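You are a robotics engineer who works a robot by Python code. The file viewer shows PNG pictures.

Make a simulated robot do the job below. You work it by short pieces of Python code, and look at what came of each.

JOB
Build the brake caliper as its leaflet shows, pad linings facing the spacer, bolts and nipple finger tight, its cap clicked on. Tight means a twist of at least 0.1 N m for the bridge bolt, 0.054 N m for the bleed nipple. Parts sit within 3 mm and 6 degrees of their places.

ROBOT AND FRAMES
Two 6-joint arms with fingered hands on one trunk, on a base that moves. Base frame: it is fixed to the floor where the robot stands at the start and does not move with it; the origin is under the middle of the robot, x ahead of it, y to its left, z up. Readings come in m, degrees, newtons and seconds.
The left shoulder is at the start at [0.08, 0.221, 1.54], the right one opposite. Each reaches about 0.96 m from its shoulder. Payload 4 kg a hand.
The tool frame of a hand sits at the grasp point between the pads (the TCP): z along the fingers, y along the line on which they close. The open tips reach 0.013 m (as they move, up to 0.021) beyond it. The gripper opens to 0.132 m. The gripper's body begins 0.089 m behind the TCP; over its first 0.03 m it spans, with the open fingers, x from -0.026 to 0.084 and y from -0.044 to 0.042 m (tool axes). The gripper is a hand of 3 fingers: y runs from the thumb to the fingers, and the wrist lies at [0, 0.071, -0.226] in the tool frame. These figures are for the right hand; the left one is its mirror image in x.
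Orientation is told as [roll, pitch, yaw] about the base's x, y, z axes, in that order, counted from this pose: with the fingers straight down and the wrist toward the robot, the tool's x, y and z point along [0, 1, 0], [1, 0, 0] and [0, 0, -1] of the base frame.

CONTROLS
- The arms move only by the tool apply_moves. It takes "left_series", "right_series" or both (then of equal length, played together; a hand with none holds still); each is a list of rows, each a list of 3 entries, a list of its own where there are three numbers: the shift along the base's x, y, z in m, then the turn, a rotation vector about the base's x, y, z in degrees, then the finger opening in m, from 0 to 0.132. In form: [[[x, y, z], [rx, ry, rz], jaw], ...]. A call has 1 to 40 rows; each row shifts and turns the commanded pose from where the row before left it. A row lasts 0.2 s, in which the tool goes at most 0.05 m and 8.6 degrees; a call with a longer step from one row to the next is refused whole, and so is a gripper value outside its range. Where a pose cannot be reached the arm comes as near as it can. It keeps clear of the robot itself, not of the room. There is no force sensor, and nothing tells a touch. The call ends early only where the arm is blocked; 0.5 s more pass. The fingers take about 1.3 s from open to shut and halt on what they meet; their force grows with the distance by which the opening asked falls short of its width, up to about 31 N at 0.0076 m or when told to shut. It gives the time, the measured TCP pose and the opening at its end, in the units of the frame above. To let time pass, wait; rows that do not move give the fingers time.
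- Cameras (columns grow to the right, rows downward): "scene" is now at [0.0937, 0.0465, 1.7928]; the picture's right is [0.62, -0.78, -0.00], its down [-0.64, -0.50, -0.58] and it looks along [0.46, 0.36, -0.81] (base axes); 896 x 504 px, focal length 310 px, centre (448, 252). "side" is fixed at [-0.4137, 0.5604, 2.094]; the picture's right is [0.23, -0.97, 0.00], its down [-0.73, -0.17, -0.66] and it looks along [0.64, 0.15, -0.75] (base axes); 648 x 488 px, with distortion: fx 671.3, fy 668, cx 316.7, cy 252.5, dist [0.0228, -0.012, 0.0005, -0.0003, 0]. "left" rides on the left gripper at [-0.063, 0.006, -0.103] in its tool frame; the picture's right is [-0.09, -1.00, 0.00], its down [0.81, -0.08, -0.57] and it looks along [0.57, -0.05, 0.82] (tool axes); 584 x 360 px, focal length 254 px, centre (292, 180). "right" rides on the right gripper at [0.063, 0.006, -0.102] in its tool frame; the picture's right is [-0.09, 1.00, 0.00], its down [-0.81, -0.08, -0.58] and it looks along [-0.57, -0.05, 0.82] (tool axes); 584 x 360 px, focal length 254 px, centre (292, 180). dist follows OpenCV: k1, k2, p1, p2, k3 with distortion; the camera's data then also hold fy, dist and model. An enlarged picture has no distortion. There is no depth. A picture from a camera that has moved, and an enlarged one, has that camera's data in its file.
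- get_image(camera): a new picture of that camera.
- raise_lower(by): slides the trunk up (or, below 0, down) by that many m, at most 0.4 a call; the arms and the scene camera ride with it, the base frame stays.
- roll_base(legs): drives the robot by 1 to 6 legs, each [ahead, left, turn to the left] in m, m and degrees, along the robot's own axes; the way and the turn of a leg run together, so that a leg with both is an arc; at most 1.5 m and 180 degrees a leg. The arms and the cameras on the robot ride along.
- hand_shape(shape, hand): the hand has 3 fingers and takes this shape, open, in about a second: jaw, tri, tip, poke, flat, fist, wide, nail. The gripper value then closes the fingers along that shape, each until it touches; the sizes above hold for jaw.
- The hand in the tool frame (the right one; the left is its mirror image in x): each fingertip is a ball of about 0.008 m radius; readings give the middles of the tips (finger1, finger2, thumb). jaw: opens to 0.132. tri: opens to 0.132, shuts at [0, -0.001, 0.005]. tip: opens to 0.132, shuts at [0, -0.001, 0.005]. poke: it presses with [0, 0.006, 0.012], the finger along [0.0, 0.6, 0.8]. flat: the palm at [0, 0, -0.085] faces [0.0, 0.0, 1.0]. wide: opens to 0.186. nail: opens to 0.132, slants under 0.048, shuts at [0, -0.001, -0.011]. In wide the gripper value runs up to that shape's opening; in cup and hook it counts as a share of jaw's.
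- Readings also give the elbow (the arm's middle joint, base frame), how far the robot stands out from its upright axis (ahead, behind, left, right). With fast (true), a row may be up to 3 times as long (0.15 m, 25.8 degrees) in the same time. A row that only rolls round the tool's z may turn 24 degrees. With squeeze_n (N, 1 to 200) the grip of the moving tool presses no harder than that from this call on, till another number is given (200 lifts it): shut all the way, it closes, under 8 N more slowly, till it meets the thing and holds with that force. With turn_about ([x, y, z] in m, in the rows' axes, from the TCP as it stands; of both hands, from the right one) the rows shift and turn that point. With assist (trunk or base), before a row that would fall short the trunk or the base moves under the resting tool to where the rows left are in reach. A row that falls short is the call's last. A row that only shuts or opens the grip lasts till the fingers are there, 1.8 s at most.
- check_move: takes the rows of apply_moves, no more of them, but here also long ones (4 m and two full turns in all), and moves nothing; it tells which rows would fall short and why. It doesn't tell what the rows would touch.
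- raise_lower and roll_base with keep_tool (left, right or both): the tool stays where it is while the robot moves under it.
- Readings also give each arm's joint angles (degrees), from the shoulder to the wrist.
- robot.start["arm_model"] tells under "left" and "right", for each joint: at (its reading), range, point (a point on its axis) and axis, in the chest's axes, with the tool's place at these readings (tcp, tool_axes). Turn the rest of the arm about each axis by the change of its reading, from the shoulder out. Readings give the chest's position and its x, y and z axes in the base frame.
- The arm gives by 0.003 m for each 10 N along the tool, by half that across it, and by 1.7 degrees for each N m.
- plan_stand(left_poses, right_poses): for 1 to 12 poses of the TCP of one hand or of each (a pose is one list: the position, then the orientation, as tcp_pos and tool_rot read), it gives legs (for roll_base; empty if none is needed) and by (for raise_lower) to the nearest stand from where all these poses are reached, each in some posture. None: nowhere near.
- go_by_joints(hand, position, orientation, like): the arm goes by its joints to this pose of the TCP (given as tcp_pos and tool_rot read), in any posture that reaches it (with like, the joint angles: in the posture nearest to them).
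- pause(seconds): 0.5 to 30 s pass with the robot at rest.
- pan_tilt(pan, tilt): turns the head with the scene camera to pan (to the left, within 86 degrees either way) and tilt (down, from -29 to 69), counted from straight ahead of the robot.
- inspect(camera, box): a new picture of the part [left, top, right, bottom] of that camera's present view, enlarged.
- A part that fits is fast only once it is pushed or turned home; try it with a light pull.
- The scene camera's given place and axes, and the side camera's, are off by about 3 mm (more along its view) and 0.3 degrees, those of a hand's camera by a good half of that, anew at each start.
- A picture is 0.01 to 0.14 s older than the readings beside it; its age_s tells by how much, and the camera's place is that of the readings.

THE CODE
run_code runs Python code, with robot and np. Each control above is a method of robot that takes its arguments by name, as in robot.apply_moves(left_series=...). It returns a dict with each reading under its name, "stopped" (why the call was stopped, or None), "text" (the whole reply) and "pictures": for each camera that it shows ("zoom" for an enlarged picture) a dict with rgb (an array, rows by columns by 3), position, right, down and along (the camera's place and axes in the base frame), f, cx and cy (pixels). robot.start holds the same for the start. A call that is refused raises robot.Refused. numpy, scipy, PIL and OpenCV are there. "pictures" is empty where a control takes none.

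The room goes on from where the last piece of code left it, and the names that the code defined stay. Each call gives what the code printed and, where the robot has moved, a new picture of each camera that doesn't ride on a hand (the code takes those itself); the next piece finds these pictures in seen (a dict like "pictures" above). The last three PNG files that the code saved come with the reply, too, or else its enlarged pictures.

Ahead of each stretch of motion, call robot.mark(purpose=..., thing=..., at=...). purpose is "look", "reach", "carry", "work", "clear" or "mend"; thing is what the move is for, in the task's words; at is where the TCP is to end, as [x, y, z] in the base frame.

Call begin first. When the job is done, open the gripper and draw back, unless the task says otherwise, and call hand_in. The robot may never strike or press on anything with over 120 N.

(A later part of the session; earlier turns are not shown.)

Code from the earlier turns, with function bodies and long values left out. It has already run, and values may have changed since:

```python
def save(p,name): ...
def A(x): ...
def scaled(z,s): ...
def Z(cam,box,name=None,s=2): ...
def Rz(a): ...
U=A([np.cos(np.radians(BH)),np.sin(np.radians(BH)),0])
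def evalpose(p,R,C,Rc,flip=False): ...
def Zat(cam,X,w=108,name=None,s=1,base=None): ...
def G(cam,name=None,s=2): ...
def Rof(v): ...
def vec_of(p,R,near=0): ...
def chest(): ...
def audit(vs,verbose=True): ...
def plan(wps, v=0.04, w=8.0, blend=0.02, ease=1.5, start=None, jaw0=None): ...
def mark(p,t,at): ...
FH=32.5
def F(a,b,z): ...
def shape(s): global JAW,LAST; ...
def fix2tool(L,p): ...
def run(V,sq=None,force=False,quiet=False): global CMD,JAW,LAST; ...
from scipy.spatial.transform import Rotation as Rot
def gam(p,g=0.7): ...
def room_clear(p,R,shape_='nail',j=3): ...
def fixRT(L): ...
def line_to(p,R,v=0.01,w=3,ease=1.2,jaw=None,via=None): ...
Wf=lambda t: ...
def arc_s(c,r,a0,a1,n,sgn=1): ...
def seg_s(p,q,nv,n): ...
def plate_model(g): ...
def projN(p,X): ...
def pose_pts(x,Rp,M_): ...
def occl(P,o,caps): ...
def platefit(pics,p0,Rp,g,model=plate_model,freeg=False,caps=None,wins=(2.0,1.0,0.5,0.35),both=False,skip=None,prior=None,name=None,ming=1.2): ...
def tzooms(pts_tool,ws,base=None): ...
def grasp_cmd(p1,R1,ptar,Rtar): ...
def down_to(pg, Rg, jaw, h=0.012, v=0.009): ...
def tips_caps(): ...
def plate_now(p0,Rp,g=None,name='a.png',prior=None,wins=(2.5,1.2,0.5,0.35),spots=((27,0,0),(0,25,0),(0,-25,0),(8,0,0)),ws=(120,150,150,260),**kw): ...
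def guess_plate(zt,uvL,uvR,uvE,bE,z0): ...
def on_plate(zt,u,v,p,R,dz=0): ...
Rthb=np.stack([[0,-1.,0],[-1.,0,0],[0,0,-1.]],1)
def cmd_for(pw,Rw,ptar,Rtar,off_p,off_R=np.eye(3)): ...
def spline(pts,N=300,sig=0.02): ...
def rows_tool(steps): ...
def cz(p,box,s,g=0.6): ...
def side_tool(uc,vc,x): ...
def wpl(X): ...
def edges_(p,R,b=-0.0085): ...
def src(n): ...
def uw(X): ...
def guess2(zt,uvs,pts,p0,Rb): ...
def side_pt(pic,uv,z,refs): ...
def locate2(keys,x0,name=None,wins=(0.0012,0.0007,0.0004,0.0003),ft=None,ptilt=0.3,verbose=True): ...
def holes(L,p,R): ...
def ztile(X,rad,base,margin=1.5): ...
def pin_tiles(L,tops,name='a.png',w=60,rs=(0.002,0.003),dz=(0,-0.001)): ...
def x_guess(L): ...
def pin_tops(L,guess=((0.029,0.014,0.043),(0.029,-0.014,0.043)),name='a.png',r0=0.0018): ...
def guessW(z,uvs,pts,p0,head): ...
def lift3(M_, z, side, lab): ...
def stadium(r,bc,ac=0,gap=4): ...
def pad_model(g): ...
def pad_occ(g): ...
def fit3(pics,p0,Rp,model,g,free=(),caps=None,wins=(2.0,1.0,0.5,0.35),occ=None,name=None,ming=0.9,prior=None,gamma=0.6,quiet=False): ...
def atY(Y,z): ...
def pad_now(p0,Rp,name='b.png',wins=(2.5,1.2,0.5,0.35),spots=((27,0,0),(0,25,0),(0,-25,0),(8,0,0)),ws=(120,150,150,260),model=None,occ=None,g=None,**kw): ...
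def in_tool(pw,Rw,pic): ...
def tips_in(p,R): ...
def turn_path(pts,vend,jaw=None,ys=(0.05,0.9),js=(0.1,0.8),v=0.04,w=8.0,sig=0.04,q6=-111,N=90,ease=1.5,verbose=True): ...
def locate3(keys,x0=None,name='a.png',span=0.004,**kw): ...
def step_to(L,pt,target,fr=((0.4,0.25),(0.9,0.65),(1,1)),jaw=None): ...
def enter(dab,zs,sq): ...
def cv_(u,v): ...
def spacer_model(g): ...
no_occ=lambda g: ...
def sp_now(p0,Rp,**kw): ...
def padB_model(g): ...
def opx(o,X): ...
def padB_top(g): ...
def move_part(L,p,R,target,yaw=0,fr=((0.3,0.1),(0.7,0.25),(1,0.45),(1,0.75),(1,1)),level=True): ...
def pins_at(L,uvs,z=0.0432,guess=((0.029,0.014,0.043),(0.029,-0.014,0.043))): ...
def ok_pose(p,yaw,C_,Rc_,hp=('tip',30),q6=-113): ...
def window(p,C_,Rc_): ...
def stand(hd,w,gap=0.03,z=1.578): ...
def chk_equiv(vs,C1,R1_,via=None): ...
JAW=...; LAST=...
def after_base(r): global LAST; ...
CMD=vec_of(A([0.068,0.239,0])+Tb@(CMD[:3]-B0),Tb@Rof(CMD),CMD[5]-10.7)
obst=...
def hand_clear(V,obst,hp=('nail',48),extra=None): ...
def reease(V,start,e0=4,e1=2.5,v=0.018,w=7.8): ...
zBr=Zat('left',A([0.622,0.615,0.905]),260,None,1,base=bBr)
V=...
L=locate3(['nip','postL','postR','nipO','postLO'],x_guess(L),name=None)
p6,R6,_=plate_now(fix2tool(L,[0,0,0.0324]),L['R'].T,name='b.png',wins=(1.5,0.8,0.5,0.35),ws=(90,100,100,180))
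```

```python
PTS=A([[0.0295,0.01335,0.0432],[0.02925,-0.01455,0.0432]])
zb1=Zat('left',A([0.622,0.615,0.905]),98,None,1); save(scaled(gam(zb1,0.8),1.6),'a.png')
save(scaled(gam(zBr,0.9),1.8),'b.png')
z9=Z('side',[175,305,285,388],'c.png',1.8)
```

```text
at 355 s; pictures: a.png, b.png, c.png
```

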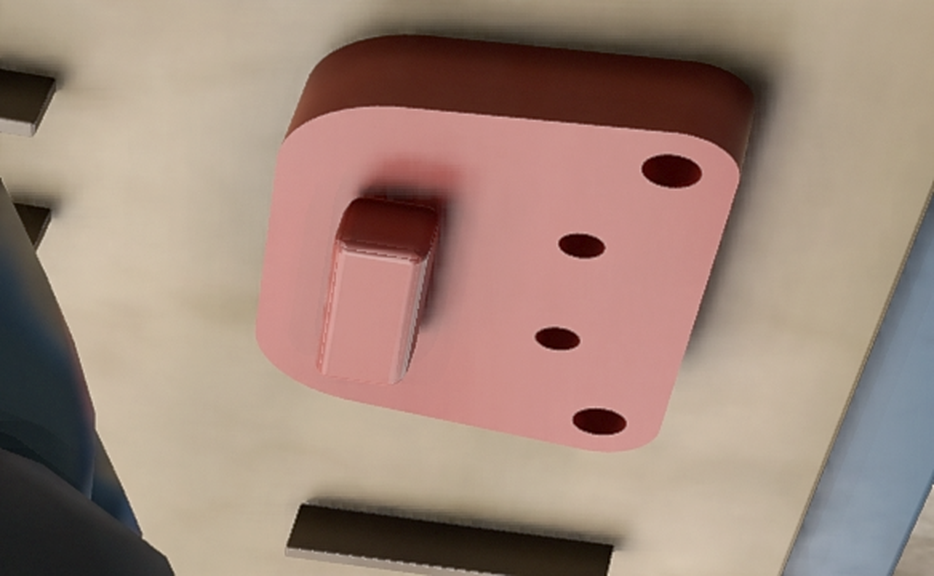

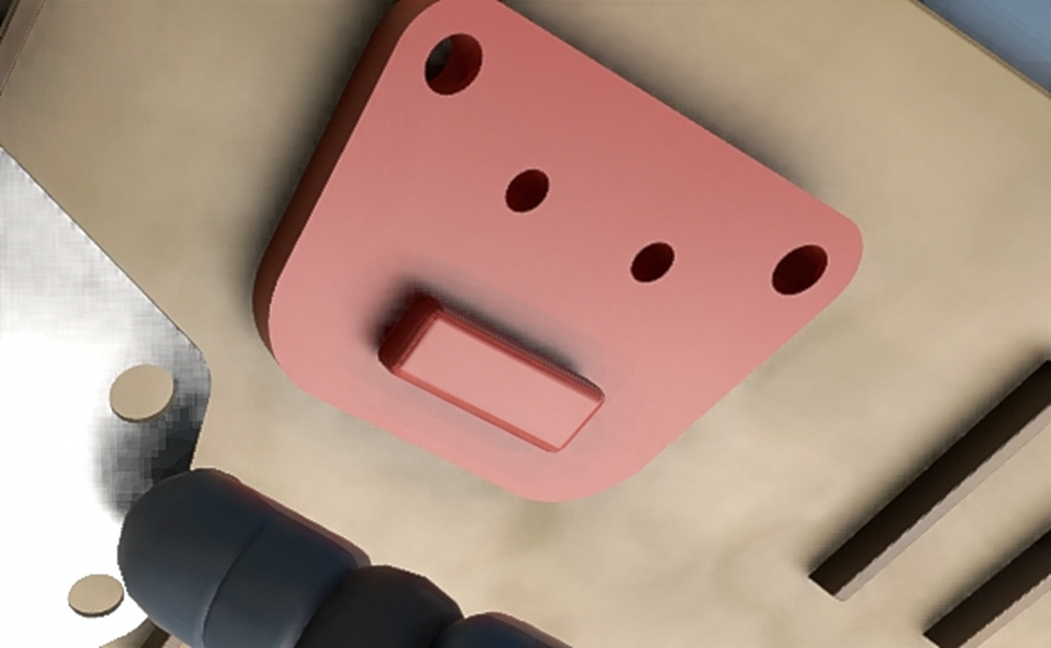

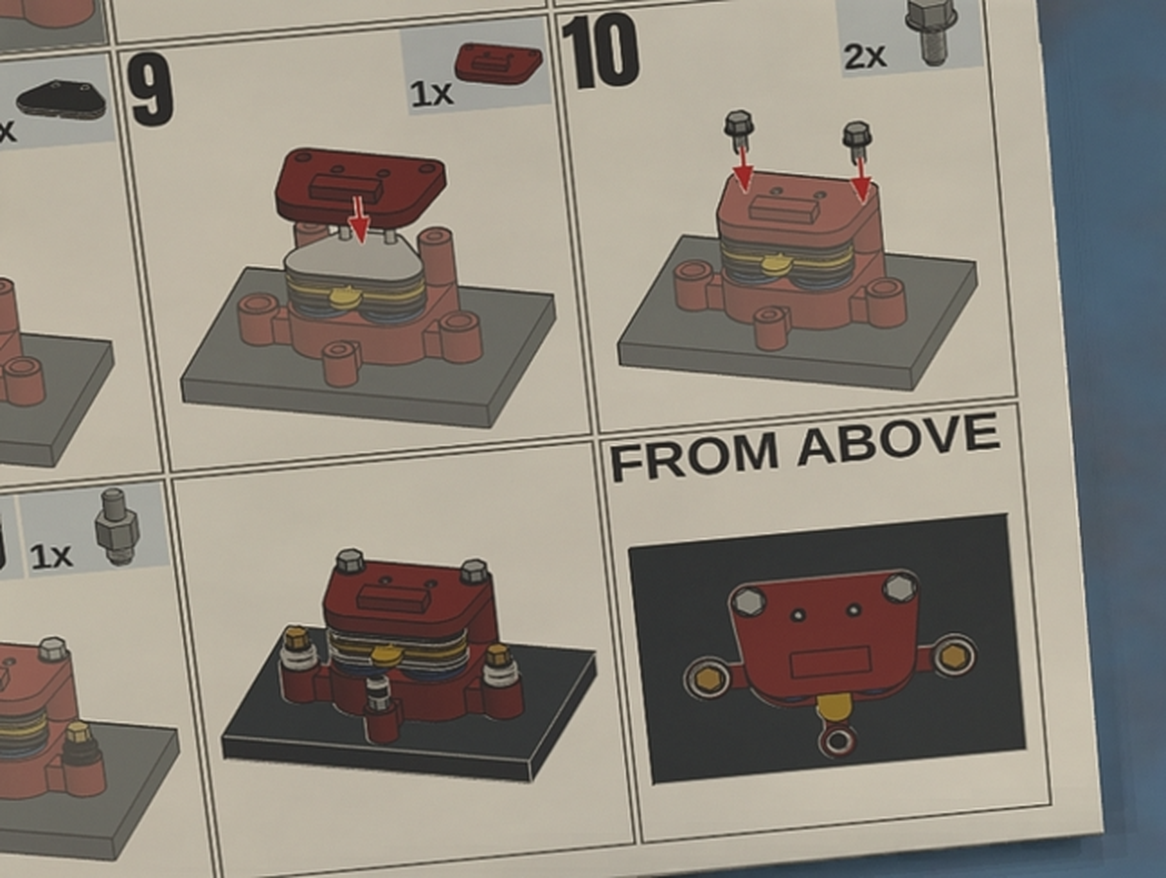

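```python
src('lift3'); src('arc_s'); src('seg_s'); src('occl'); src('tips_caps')
def bridge_model(g,bot=False):
    Rb,bb,ab,rs,rh,rp,t=g; M_=[]; lab=[]
    for s in (1,-1):
        c1=np.array([ab,s*bb]); c2=np.array([39.,s*38]); d=c2-c1; Ld=np.linalg.norm(d)
        th=np.degrees(np.arctan2(d[1]*s,d[0])+np.arccos((Rb-rs)/Ld)); nv=np.array([np.cos(np.radians(th)),s*np.sin(np.radians(th))])
        parts=[(arc_s(c1,Rb,s*th,s*180,14),'end'),(seg_s(c1+Rb*nv,c2+rs*nv,nv,16),'slant'),(arc_s(c2,rs,0,s*th,12),'corner'),(arc_s(c2,rh,0,352,36,-1),'hole'),(arc_s(np.array([29.,s*14]),rp,0,352,30,-1),'hole')]
        for m,l in parts: M_.append(m); lab+=[l]*len(m)
    for m,l in ((seg_s((ab-Rb,-bb),(ab-Rb,bb),(-1,0),18),'front'),(seg_s((39+rs,-38),(39+rs,38),(1,0),24),'back')): M_.append(m); lab+=[l]*len(m)
    M_=np.vstack(M_); lab=np.array(lab); parts=[lift3(M_,0,0,'top')]
    if bot: parts.append(lift3(M_[lab!='hole'],-t,-1,'bot'))
    return np.vstack([x for x,_ in parts]),np.array(sum([l for _,l in parts],[]))
pBr,RBr=guessW(zb1,[(671/1.6,171/1.6),(599/1.6,421/1.6),(581/1.6,245/1.6),(557/1.6,338/1.6)],[(39,38,0),(39,-38,0),(29,14,0),(29,-14,0)],A([0.615,0.612,0.8995]),19)
print(pBr,RBr.round(3))
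gB=[17,25,0,10,4.5,3.55,12]
pBr,RBr,gB=fit3([zb1],pBr,Rz(np.degrees(np.arctan2(RBr[1,0],RBr[0,0]))),bridge_model,gB,free=[0,1,2,3,4,5],wins=(3,2,1,0.6,0.4),name='a.png',prior=2)
p_,R_=guessW(zBr,[(454/1.8,64/1.8),(799/1.8,269/1.8),(527/1.8,190/1.8),(652/1.8,262/1.8)],[(39,38,0),(39,-38,0),(29,14,0),(29,-14,0)],pBr,19)
p_,R_,g_=fit3([zBr],p_,Rz(np.degrees(np.arctan2(R_[1,0],R_[0,0]))),bridge_model,gB,free=[0,1,2,3,4,5],wins=(2,1,0.6,0.4),name='b.png',prior=2)
```

```text
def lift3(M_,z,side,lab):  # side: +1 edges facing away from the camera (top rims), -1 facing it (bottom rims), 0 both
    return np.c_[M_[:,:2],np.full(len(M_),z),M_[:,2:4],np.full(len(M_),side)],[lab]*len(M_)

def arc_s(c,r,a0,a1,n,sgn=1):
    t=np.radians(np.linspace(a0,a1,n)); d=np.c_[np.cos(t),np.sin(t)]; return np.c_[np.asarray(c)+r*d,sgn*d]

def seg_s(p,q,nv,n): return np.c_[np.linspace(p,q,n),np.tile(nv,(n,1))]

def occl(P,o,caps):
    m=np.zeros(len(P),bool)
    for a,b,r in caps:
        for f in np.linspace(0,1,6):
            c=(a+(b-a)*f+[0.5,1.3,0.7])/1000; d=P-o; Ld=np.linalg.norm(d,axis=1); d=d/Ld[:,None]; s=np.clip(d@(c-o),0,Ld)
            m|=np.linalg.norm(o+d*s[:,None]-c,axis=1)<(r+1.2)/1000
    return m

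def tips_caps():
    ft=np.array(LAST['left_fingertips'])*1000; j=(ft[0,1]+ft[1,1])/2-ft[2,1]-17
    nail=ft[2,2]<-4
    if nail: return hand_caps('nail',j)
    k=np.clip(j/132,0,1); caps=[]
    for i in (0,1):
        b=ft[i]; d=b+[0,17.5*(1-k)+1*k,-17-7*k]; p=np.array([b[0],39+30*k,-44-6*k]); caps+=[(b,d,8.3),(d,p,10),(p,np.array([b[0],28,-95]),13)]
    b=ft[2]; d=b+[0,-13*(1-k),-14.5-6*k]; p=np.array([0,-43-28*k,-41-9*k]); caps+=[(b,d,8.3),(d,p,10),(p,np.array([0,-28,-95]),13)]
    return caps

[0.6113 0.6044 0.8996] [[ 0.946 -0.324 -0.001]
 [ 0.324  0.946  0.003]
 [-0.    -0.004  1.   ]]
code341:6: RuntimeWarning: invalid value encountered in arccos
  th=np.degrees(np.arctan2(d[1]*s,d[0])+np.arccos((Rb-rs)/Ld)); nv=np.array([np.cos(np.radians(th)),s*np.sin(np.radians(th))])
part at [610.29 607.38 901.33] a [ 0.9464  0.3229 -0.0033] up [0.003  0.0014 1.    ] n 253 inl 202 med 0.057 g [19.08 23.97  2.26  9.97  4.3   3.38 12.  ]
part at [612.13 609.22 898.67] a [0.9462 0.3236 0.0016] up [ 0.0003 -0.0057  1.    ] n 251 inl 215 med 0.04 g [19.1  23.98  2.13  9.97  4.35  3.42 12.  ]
at 355 s; pictures: a.png, b.png
```

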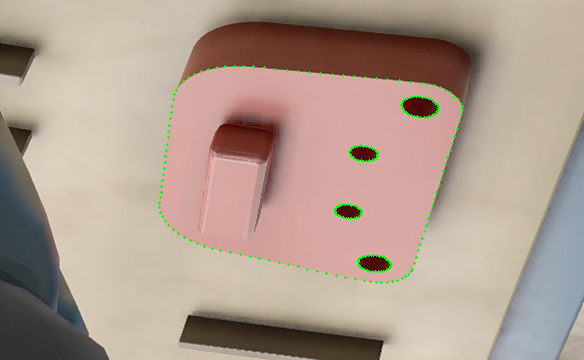

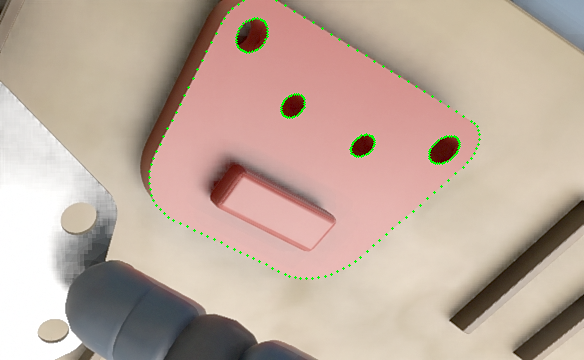

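```python
gB=np.array([19,24,2,10,4.35,3.4,12.]); bridge_b=lambda g:bridge_model(g,True)
_=fit3([zb1],pBr,RBr,bridge_b,gB,free=[6],wins=(1.5,1,0.6,0.4),prior=2)
pBr=A([0.6121,0.6088,0.8995]); RBr=Rz(18.85)
ptB=A([0.0004,0.0013+0.016,0.0025])
pc,Rc3=cmd_for(pBr,RBr,ptB,Rthb,A([-0.0005,0.0012,0.0005])); vg=vec_of(pc,Rc3,199); print(vg)
C_,Rc_=chest(); print(evalpose(pc,Rc3,C_,Rc_)[0].round(1), room_clear(pc,Rc3,'tip',82))
for z_ in (0.048,0.075): print(evalpose(F(0.016,0,z_),Rof(np.r_[0,0,0,0,0,212.5]),C_,Rc_)[0].round(1))
```

```text
part at [610.76 606.05 900.59] a [ 0.9465  0.3228 -0.0043] up [0.0034 0.0036 1.    ] n 289 inl 221 med 0.059 g [19.   24.    2.   10.    4.35  3.4  11.93]
[  0.6288   0.6136   0.9015   0.       0.     198.85  ]
[ 67.   -0.2   0.   83.9  13.6 -45.5 158.5] (np.float64(0.008), np.float64(0.153), np.float64(0.888))
[ 97.1  34.5   0.   46.9  26.4 -49.  136.6]
[ 97.1  33.2   0.   53.8  24.5 -54.  139.6]
at 355 s; pictures: none, as the robot has not moved
```

```python
mark('reach','bridge',pc)
shape('jaw')
ph=pc+[0,0,0.032]
V=plan([(0.575,0.80,1.0,207,0.10,0,0),(ph[0]-0.008,ph[1]+0.03,0.965,200,0.082,0,0),(*ph,198.85,0.080,0,0)],v=0.04,blend=0.05)
print(V.round(3),audit(V)); print([room_clear(v[:3],Rof(v),'tip',v[6]*1000)[0] for v in V])
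```

```text
t 355.9 stop None | tcp [0.5564 0.9345 1.0048] tilt [ 0.57 -0.71] yaw 212.3 | meas-cmd mm [-0.9  0.5 -1.3] [-0.28 -0.01 -0.55] | open 0.1303 trunk 1.5774
[[  0.56    0.917   1.005   0.735  -0.608 212.104   0.128]
 [  0.565   0.879   1.004   0.494  -0.409 210.434   0.119]
 [  0.57    0.84    1.002   0.257  -0.213 208.764   0.11 ]
 [  0.576   0.802   0.999   0.069  -0.057 207.097   0.102]
 [  0.585   0.765   0.992   0.005  -0.004 205.455   0.096]
 [  0.596   0.729   0.984   0.     -0.    203.831   0.092]
 [  0.606   0.693   0.976   0.      0.    202.209   0.088]
 [  0.617   0.657   0.965   0.      0.    200.633   0.084]
 [  0.626   0.626   0.945   0.      0.    199.332   0.081]
 [  0.629   0.614   0.934   0.      0.    198.85    0.08 ]] {'joint': (10.341, 0), 'elbow': (62.77, 0), 'leaf': (0.064, 0), 'camleaf': (0.126, 3), 'post': (0.04, 7), 'wall': (0.092, 0)}
[np.float64(0.201), np.float64(0.171), np.float64(0.139), np.float64(0.108), np.float64(0.08), np.float64(0.049), np.float64(0.012), np.float64(0.004), np.float64(0.007), np.float64(0.008)]
at 356 s; pictures: scene, side
```

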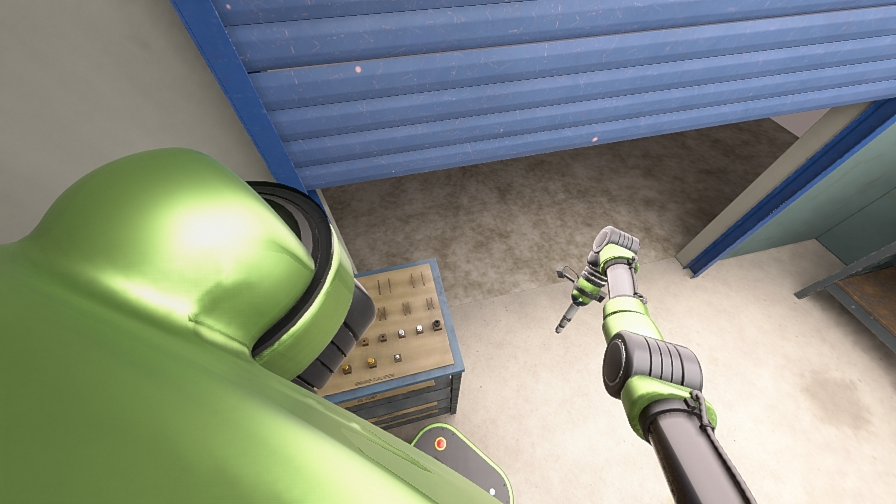

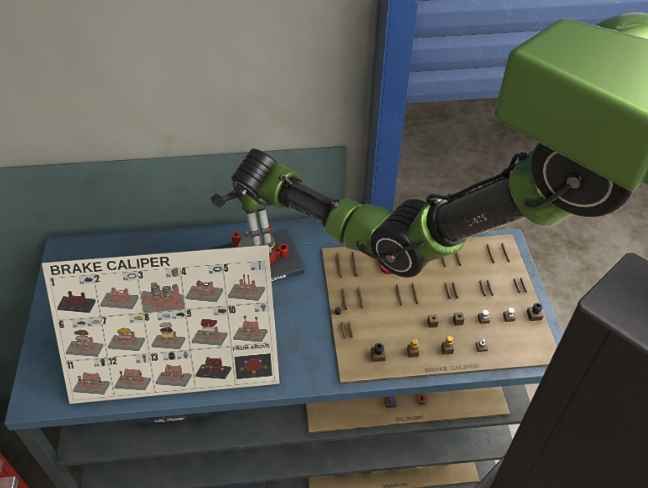

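```python
V=plan([(0.568,0.80,1.0,207,0.09,0,0),(ph[0]-0.028,ph[1]+0.03,0.965,200,0.080,0,0),(*ph,198.85,0.080,0,0)],v=0.04,blend=0.05)
print([float(room_clear(v[:3],Rof(v),'tip',v[6]*1000)[0]) for v in V])
r=run(V,sq=18); print(LAST['left_fingertips'])
b=G('left','a.png',2)
def br_now(p0,Rp,wins=(1.2,0.6,0.4),model=None,name='b.png',**kw):
    base=G('left'); pics=tzooms([p0+Rp@np.array(v)/1000 for v in ((34,26,0),(5,25,0),(25,-25,0),(16,0,0))],(150,170,170,330),base)
    return fit3(pics,np.asarray(p0,float),Rp,model or bridge_model,gB,caps=tips_caps(),occ=None,name=name,wins=wins,gamma=0.8,**kw)[:2]
p0,Rp=in_tool(pBr,RBr,b)
p1,R1=br_now(p0,Rp,wins=(3,2,1.2,0.6,0.4)); tips_in(p1,R1)
```

```text
[0.202, 0.172, 0.141, 0.112, 0.087, 0.053, 0.025, 0.021, 0.014, 0.008]
t 358.5 stop None | tcp [0.6281 0.6161 0.9331] tilt [-0.28 -0.1 ] yaw 198.7 | meas-cmd mm [-0.7  2.5 -0.4] [-0.28 -0.1  -0.15] | open 0.0808 trunk 1.5788
[[-0.0116, 0.0461, 0.005], [0.0114, 0.0468, 0.0045], [0.0011, -0.0488, 0.0045]]
part at [ 1.7  18.27 32.92] a [-0.002  -1.      0.0034] up [ 0.0033 -0.0034 -1.    ] n 621 inl 449 med 0.075 g [19.   24.    2.   10.    4.35  3.4  12.  ]
tips in part frame [[-29.2, 13.1, 27.8], [-29.9, -9.9, 28.4], [65.7, 0.2, 28.6]]
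at 358 s; pictures: scene, side, a.png, b.png
```

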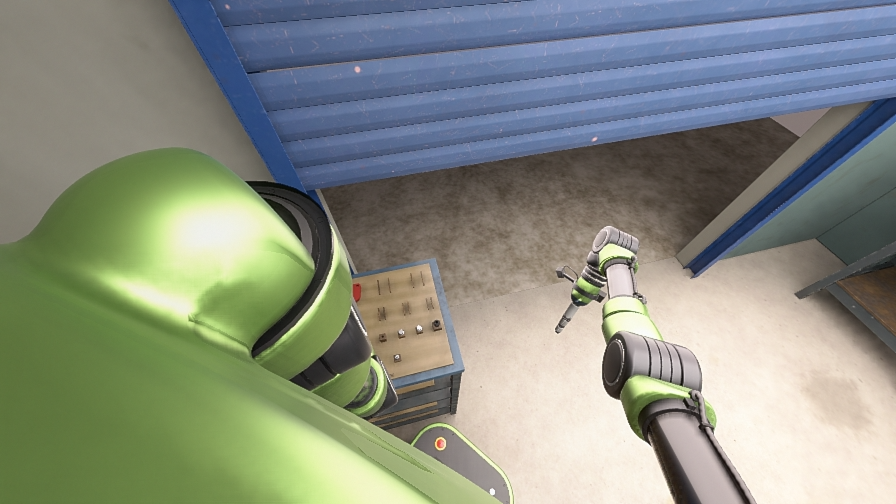

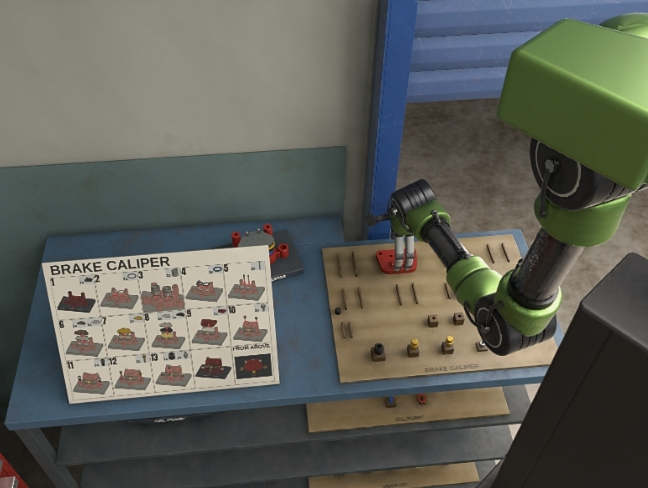

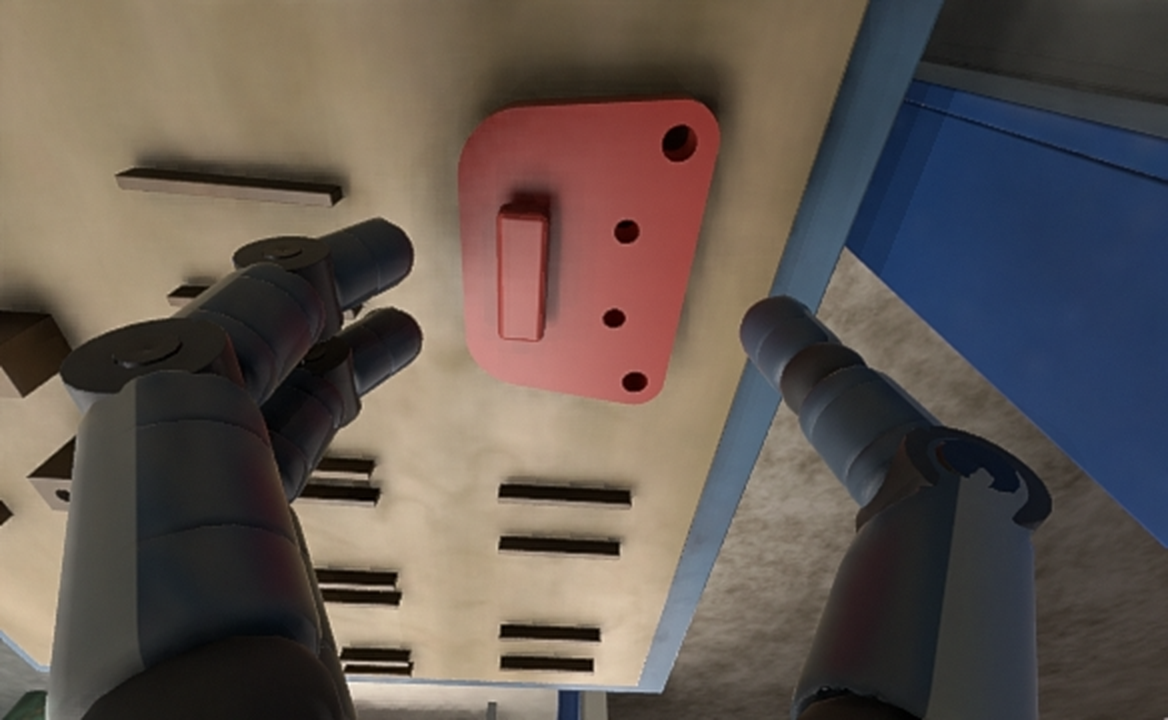

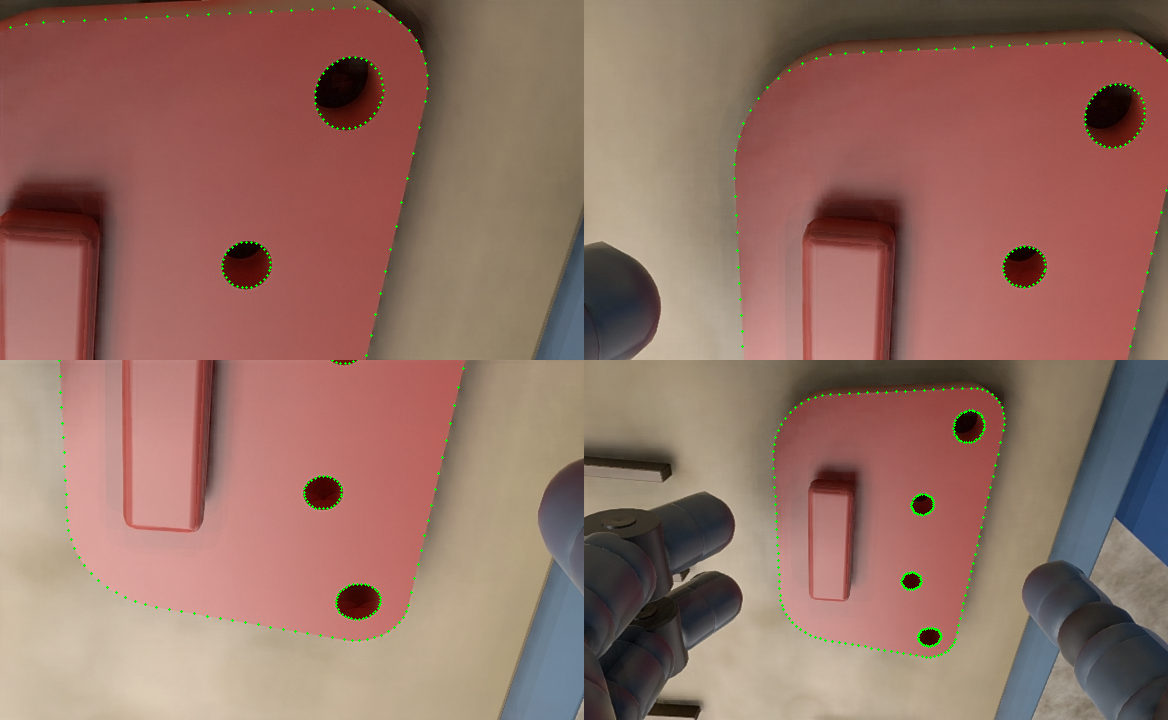

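```python
base=G('left'); pics=tzooms([p1+R1@np.array(v)/1000 for v in ((34,26,0),(5,25,0),(25,-25,0),(16,0,0))],(150,170,170,330),base)
p_,R_,g_=fit3(pics,p1,R1,bridge_model,gB,free=[0,1,2,3,4,5],caps=tips_caps(),wins=(0.8,0.5,0.35),gamma=0.8)
RtB=Rot.from_rotvec([np.radians(0.4),0,0]).as_matrix()@Rthb; ptB=A([0.0008,0.0173,0.0016])
pg,Rg=grasp_cmd(p_,R_,ptB,RtB)
V=down_to(pg,Rg,0.080,h=0.014,v=0.009); print(V.round(4))
r=run(V,sq=18)
p2,R2=br_now(ptB+[0,0,0.0005],RtB,wins=(2,1.2,0.6,0.4)); tips_in(p2,R2); print(LAST['left_fingertips'])
```

```text
part at [ 1.65 18.27 32.74] a [-0.0019 -1.      0.0043] up [ 0.0049 -0.0043 -1.    ] n 599 inl 509 med 0.04 g [18.76 24.18  1.86  9.97  4.45  3.53 12.  ]
[[  0.6287   0.6134   0.9301   0.0109   0.1383 198.8717   0.08  ]
 [  0.6284   0.6128   0.9219   0.037    0.4701 198.9238   0.08  ]
 [  0.6282   0.6125   0.9138   0.0552   0.7045 198.9606   0.08  ]
 [  0.6282   0.6125   0.9056   0.0552   0.7045 198.9606   0.08  ]
 [  0.6282   0.6125   0.9022   0.0552   0.7045 198.9606   0.08  ]]
t 359.8 stop None | tcp [0.6276 0.6148 0.902 ] tilt [-0.26  0.44] yaw 198.7 | meas-cmd mm [-0.6  2.3 -0.2] [-0.31 -0.26 -0.26] | open 0.0808 trunk 1.5788
part at [ 1.14 17.15  3.11] a [-0.0021 -1.     -0.0084] up [ 0.0016  0.0084 -1.    ] n 541 inl 390 med 0.078 g [19.   24.    2.   10.    4.35  3.4  12.  ]
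tips in part frame [[-30.2, 12.4, -1.7], [-31.0, -10.6, -1.1], [64.6, -0.5, -1.9]]
[[-0.0116, 0.0461, 0.005], [0.0114, 0.0468, 0.0045], [0.0011, -0.0488, 0.0045]]
at 360 s; pictures: scene, side, b.png
```

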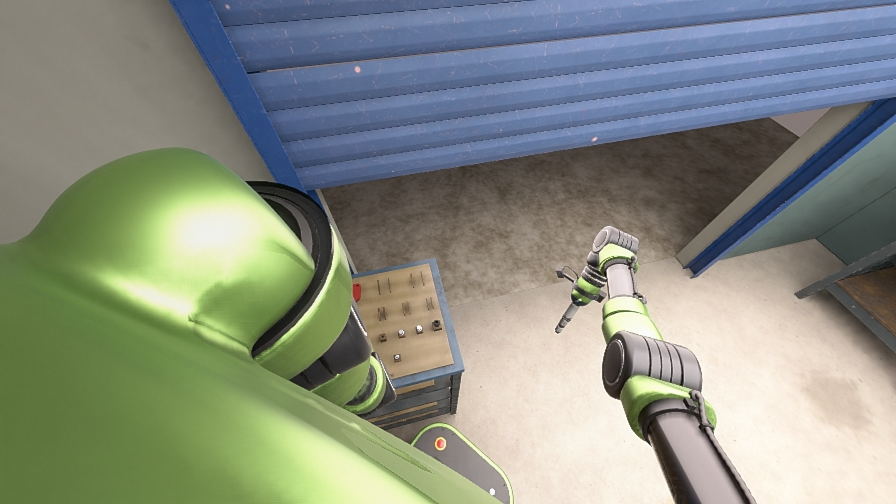

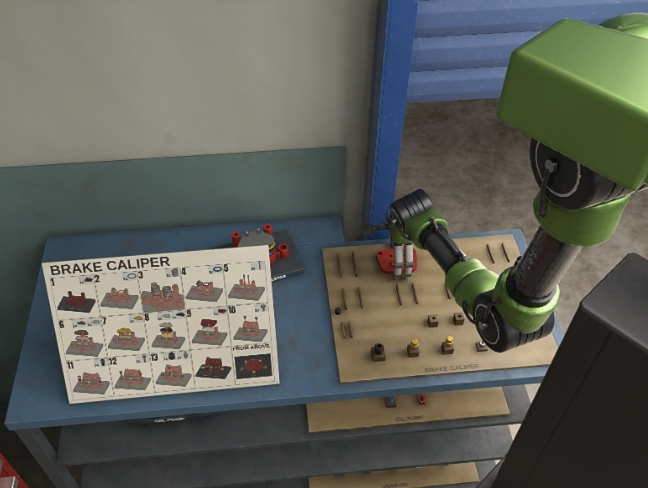

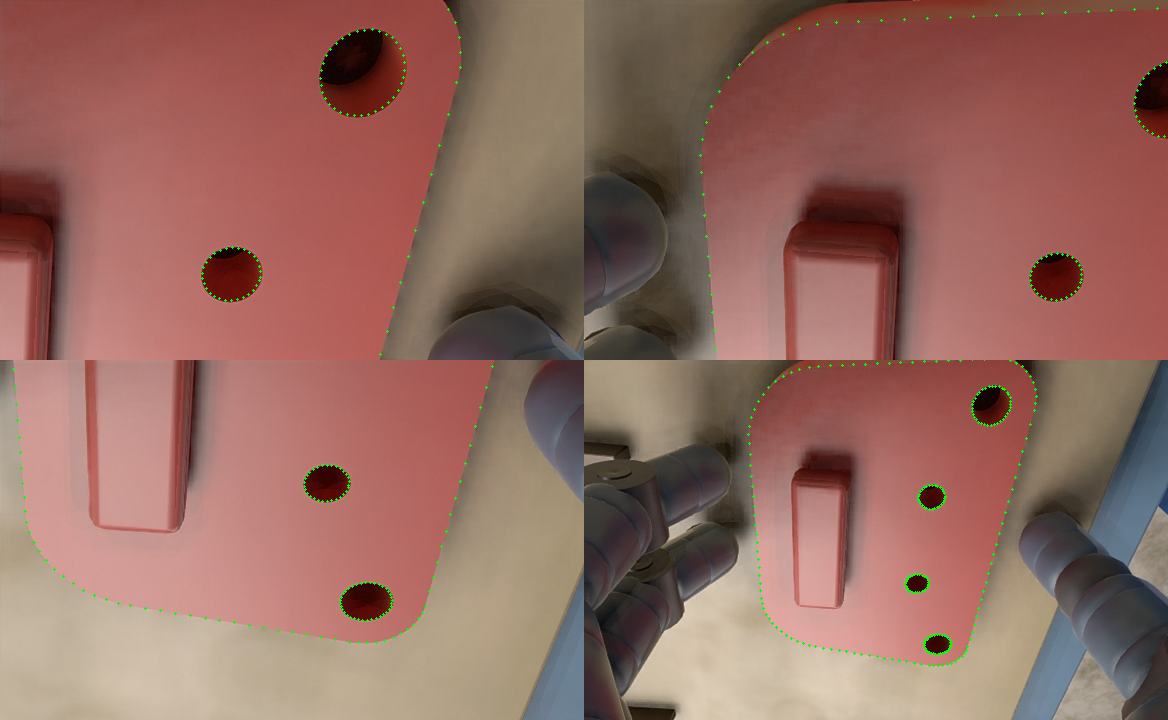

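```python
gB=np.array([18.8,24.15,1.88,9.97,4.45,3.53,12.])
V=rows_tool([(0.3,-0.2,0.3,0.072),(0.5,-0.4,0.5,0.065),(0.5,-0.4,0.5,0.056)])
r=run(V,sq=16); print(LAST['left_fingertips'])
p3,R3=br_now(p2,R2,wins=(1.5,1.0,0.6,0.4)); tips_in(p3,R3)
```

```text
t 361.7 stop None | tcp [0.6282 0.6138 0.9017] tilt [-0.22  0.35] yaw 198.7 | meas-cmd mm [-0.5  1.7  0. ] [-0.28 -0.36 -0.26] | open 0.0601 trunk 1.5788
[[-0.0122, 0.038, 0.0047], [0.0119, 0.037, 0.0055], [0.0, -0.0385, 0.0037]]
part at [ 0.31 17.16  2.27] a [-0.0036 -1.     -0.0064] up [ 0.0031  0.0064 -1.    ] n 502 inl 447 med 0.041 g [18.8  24.15  1.88  9.97  4.45  3.53 12.  ]
tips in part frame [[-22.1, 12.2, -2.3], [-21.2, -11.9, -3.1], [54.4, -0.3, -1.8]]
at 362 s; pictures: scene, side, b.png
```

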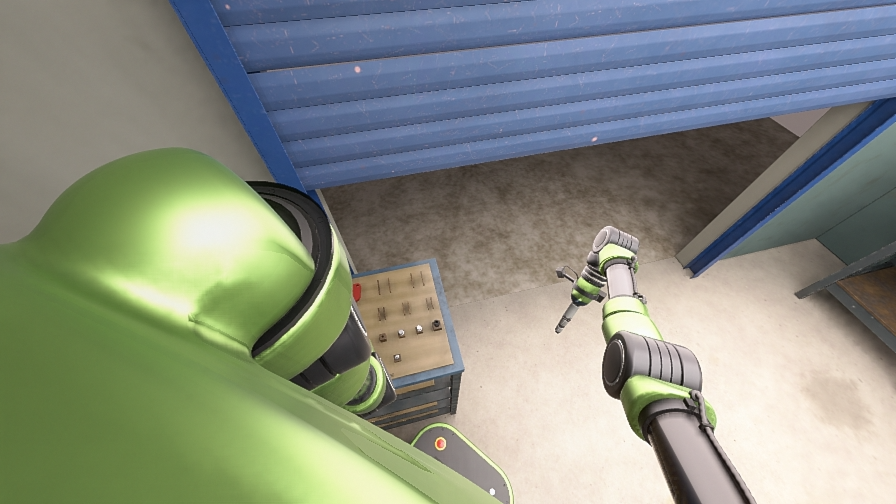

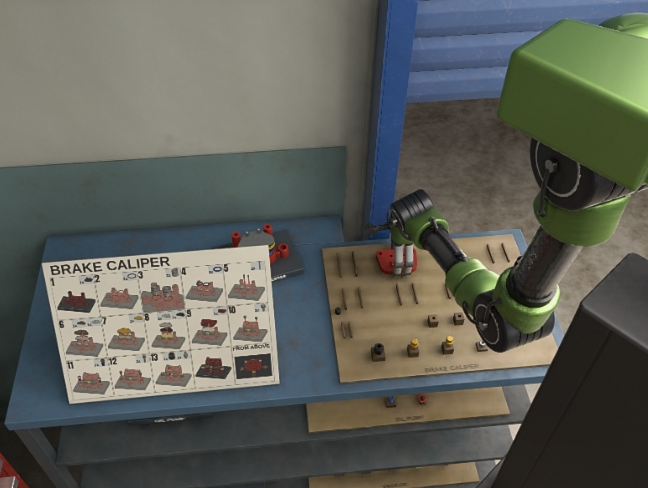

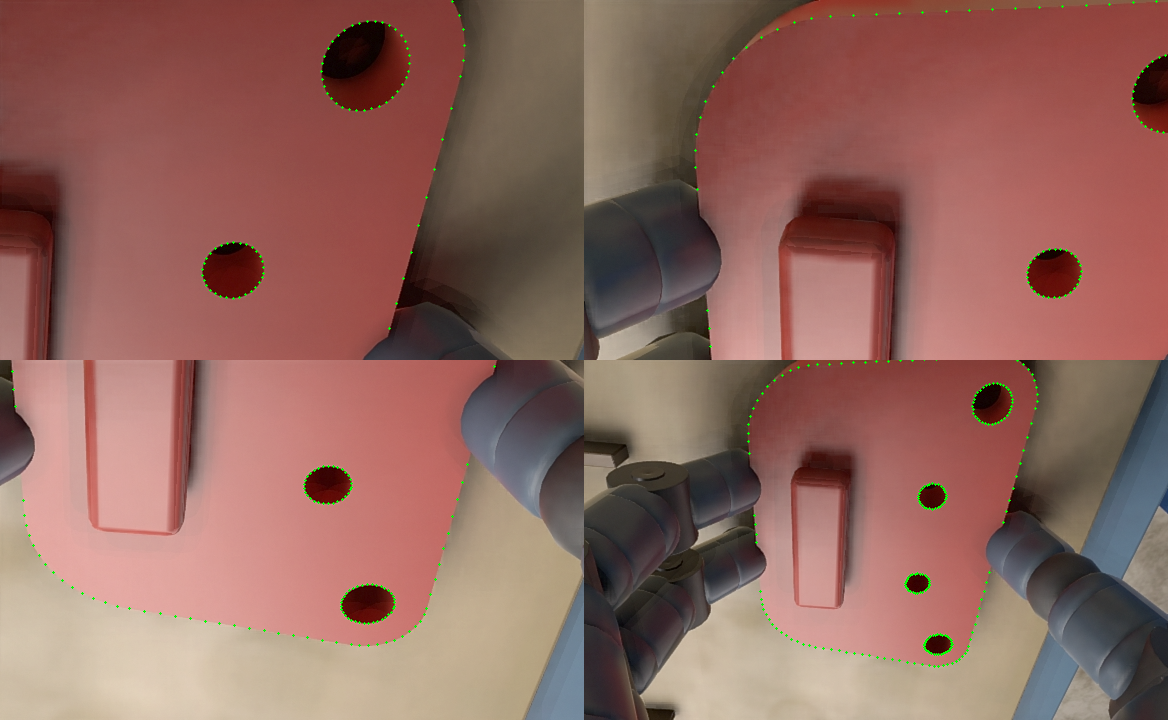

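```python
mark('carry','bridge',F(0.017,0,0.0475))
V=np.array([np.r_[CMD[:3]+[0,0,z/1000]-U*max(z-8,0)/3000,CMD[3:],JAW] for z in (1.5,4.5,9,15,20,23)])
r=run(V,sq=16); print(LAST['left_fingertips'])
p4,R4=br_now(p3,R3,wins=(1.5,1.0,0.6,0.4)); tips_in(p4,R4)
```

```text
t 363.4 stop None | tcp [0.6243 0.6117 0.9244] tilt [-0.26  0.44] yaw 198.7 | meas-cmd mm [ 0.3  1.2 -0.3] [-0.31 -0.26 -0.26] | open 0.0597 trunk 1.5788
[[-0.0122, 0.038, 0.0047], [0.0119, 0.037, 0.0055], [-0.0001, -0.0383, 0.0037]]
part at [ 0.34 17.3   2.67] a [-0.0035 -0.9999 -0.0113] up [ 0.0108  0.0113 -0.9999] n 506 inl 449 med 0.041 g [18.8  24.15  1.88  9.97  4.45  3.53 12.  ]
tips in part frame [[-22.0, 12.2, -1.9], [-21.1, -11.9, -2.5], [54.3, -0.2, -1.6]]
at 363 s; pictures: scene, side, b.png
```

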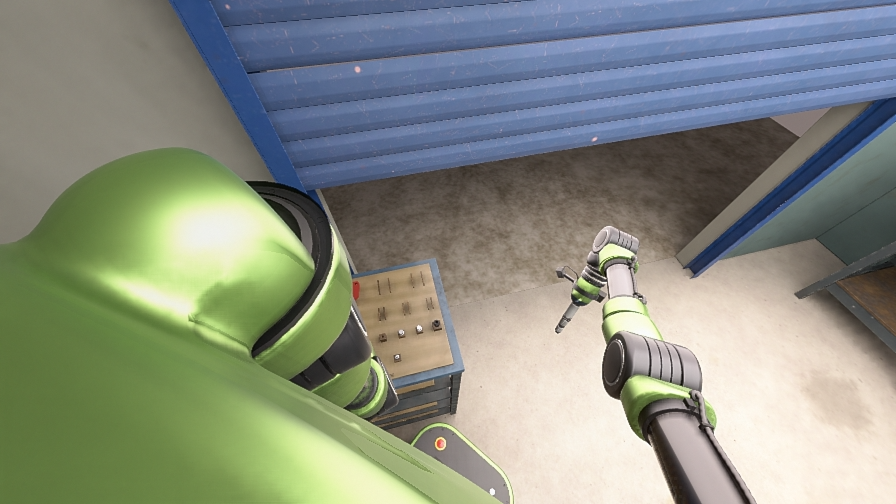

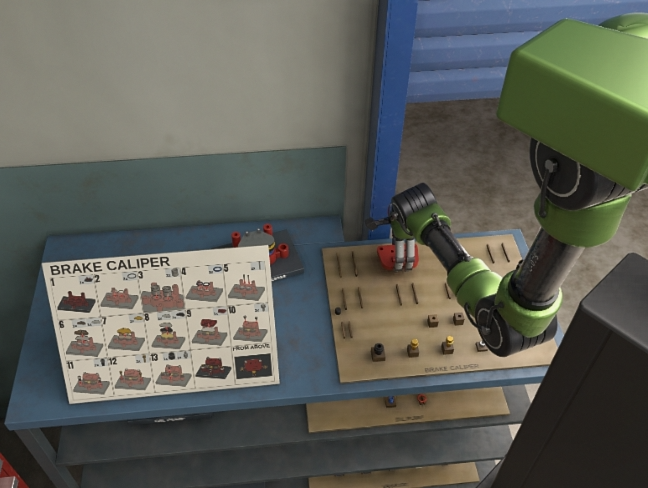

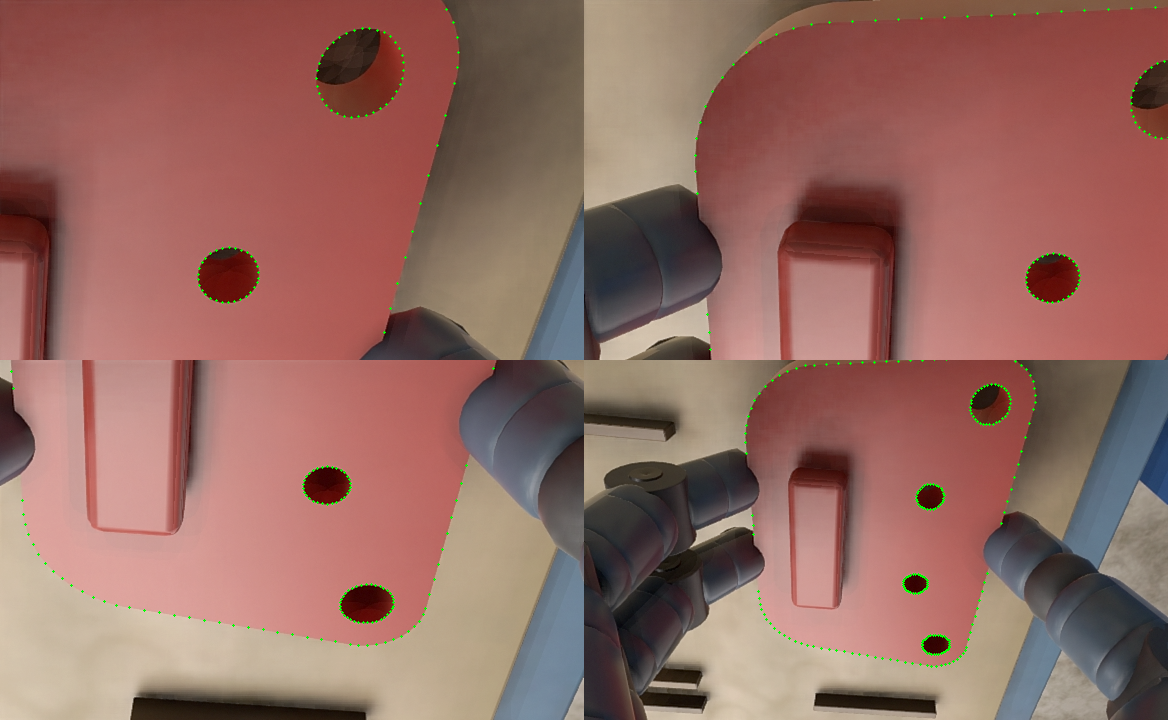

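```python
pc,Rc3=cmd_for(F(0.0003,-0.014,0.068),Rz(FH),p4,R4,A([0.0005,0.0015,-0.0005])); print(vec_of(pc,Rc3,212))
c0=CMD[:3].copy()
V=line_to(pc,Rc3,v=0.028,w=4,ease=2.5,via=[c0+[-0.016,0.025,0.035],A([0.585,0.76,0.995]),pc+[0.008,-0.06,0.004]])
Mb,lab=bridge_model(gB); ext=p4+np.c_[Mb[:,:2]/1000,np.full(len(Mb),-0.012)]@R4.T
del obst['bridge']
print(V.round(3),audit(V),hand_clear(V,obst,('tip',60),ext))
r=run(V,sq=16)
b=G('left','c.png',2)
p5,R5=br_now(p4,R4,wins=(1.5,1.0,0.6,0.4)); tips_in(p5,R5)
```

```text
[  0.5725   0.927    0.9999  -0.8699   0.2144 212.2978]
[[  0.622   0.614   0.929   0.04    0.698 199.172   0.056]
 [  0.616   0.622   0.941  -0.007   0.68  199.807   0.056]
 [  0.607   0.639   0.961  -0.084   0.648 200.872   0.056]
 [  0.603   0.665   0.968  -0.16    0.614 201.93    0.056]
 [  0.598   0.691   0.975  -0.236   0.579 202.988   0.056]
 [  0.593   0.717   0.983  -0.311   0.543 204.045   0.056]
 [  0.588   0.743   0.99   -0.385   0.506 205.103   0.056]
 [  0.585   0.769   0.996  -0.459   0.467 206.162   0.056]
 [  0.583   0.796   0.998  -0.531   0.426 207.22    0.056]
 [  0.582   0.824   1.     -0.603   0.385 208.278   0.056]
 [  0.581   0.851   1.003  -0.675   0.342 209.335   0.056]
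 [  0.579   0.878   1.003  -0.745   0.297 210.394   0.056]
 [  0.575   0.905   1.001  -0.815   0.252 211.452   0.056]
 [  0.573   0.922   1.     -0.856   0.224 212.086   0.056]
 [  0.573   0.927   1.     -0.87    0.214 212.298   0.056]] {'joint': (11.012, 14), 'elbow': (53.789, 14), 'leaf': (0.071, 14), 'camleaf': (0.133, 8), 'post': (0.047, 0), 'wall': (0.074, 14)} {'nip': (0.2123, 0), 'bolt1': (0.1752, 0), 'bolt2': (0.2203, 0), 'sl2': (0.2679, 0), 'gp1': (0.1654, 0), 'gp2': (0.1727, 0), 'blk1': (0.1344, 0), 'blk2': (0.1099, 0), 'postL': (0.0239, 14), 'postR': (0.0239, 14), 'pinL': (0.0143, 13), 'pinR': (0.0152, 14), 'stack': (0.0259, 14)}
t 366.8 stop None | tcp [0.5722 0.9285 0.999 ] tilt [-1.25 -0.07] yaw 211.71 | meas-cmd mm [-0.3  1.5 -0.9] [-0.38 -0.28 -0.59] | open 0.0598 trunk 1.5795
part at [ 0.38 17.25  2.79] a [-0.0038 -0.9999 -0.0117] up [ 0.0117  0.0116 -0.9999] n 506 inl 440 med 0.044 g [18.8  24.15  1.88  9.97  4.45  3.53 12.  ]
tips in part frame [[-22.0, 12.2, -1.8], [-21.1, -11.9, -2.3], [54.2, -0.1, -1.5]]
at 367 s; pictures: scene, side, c.png, b.png
```

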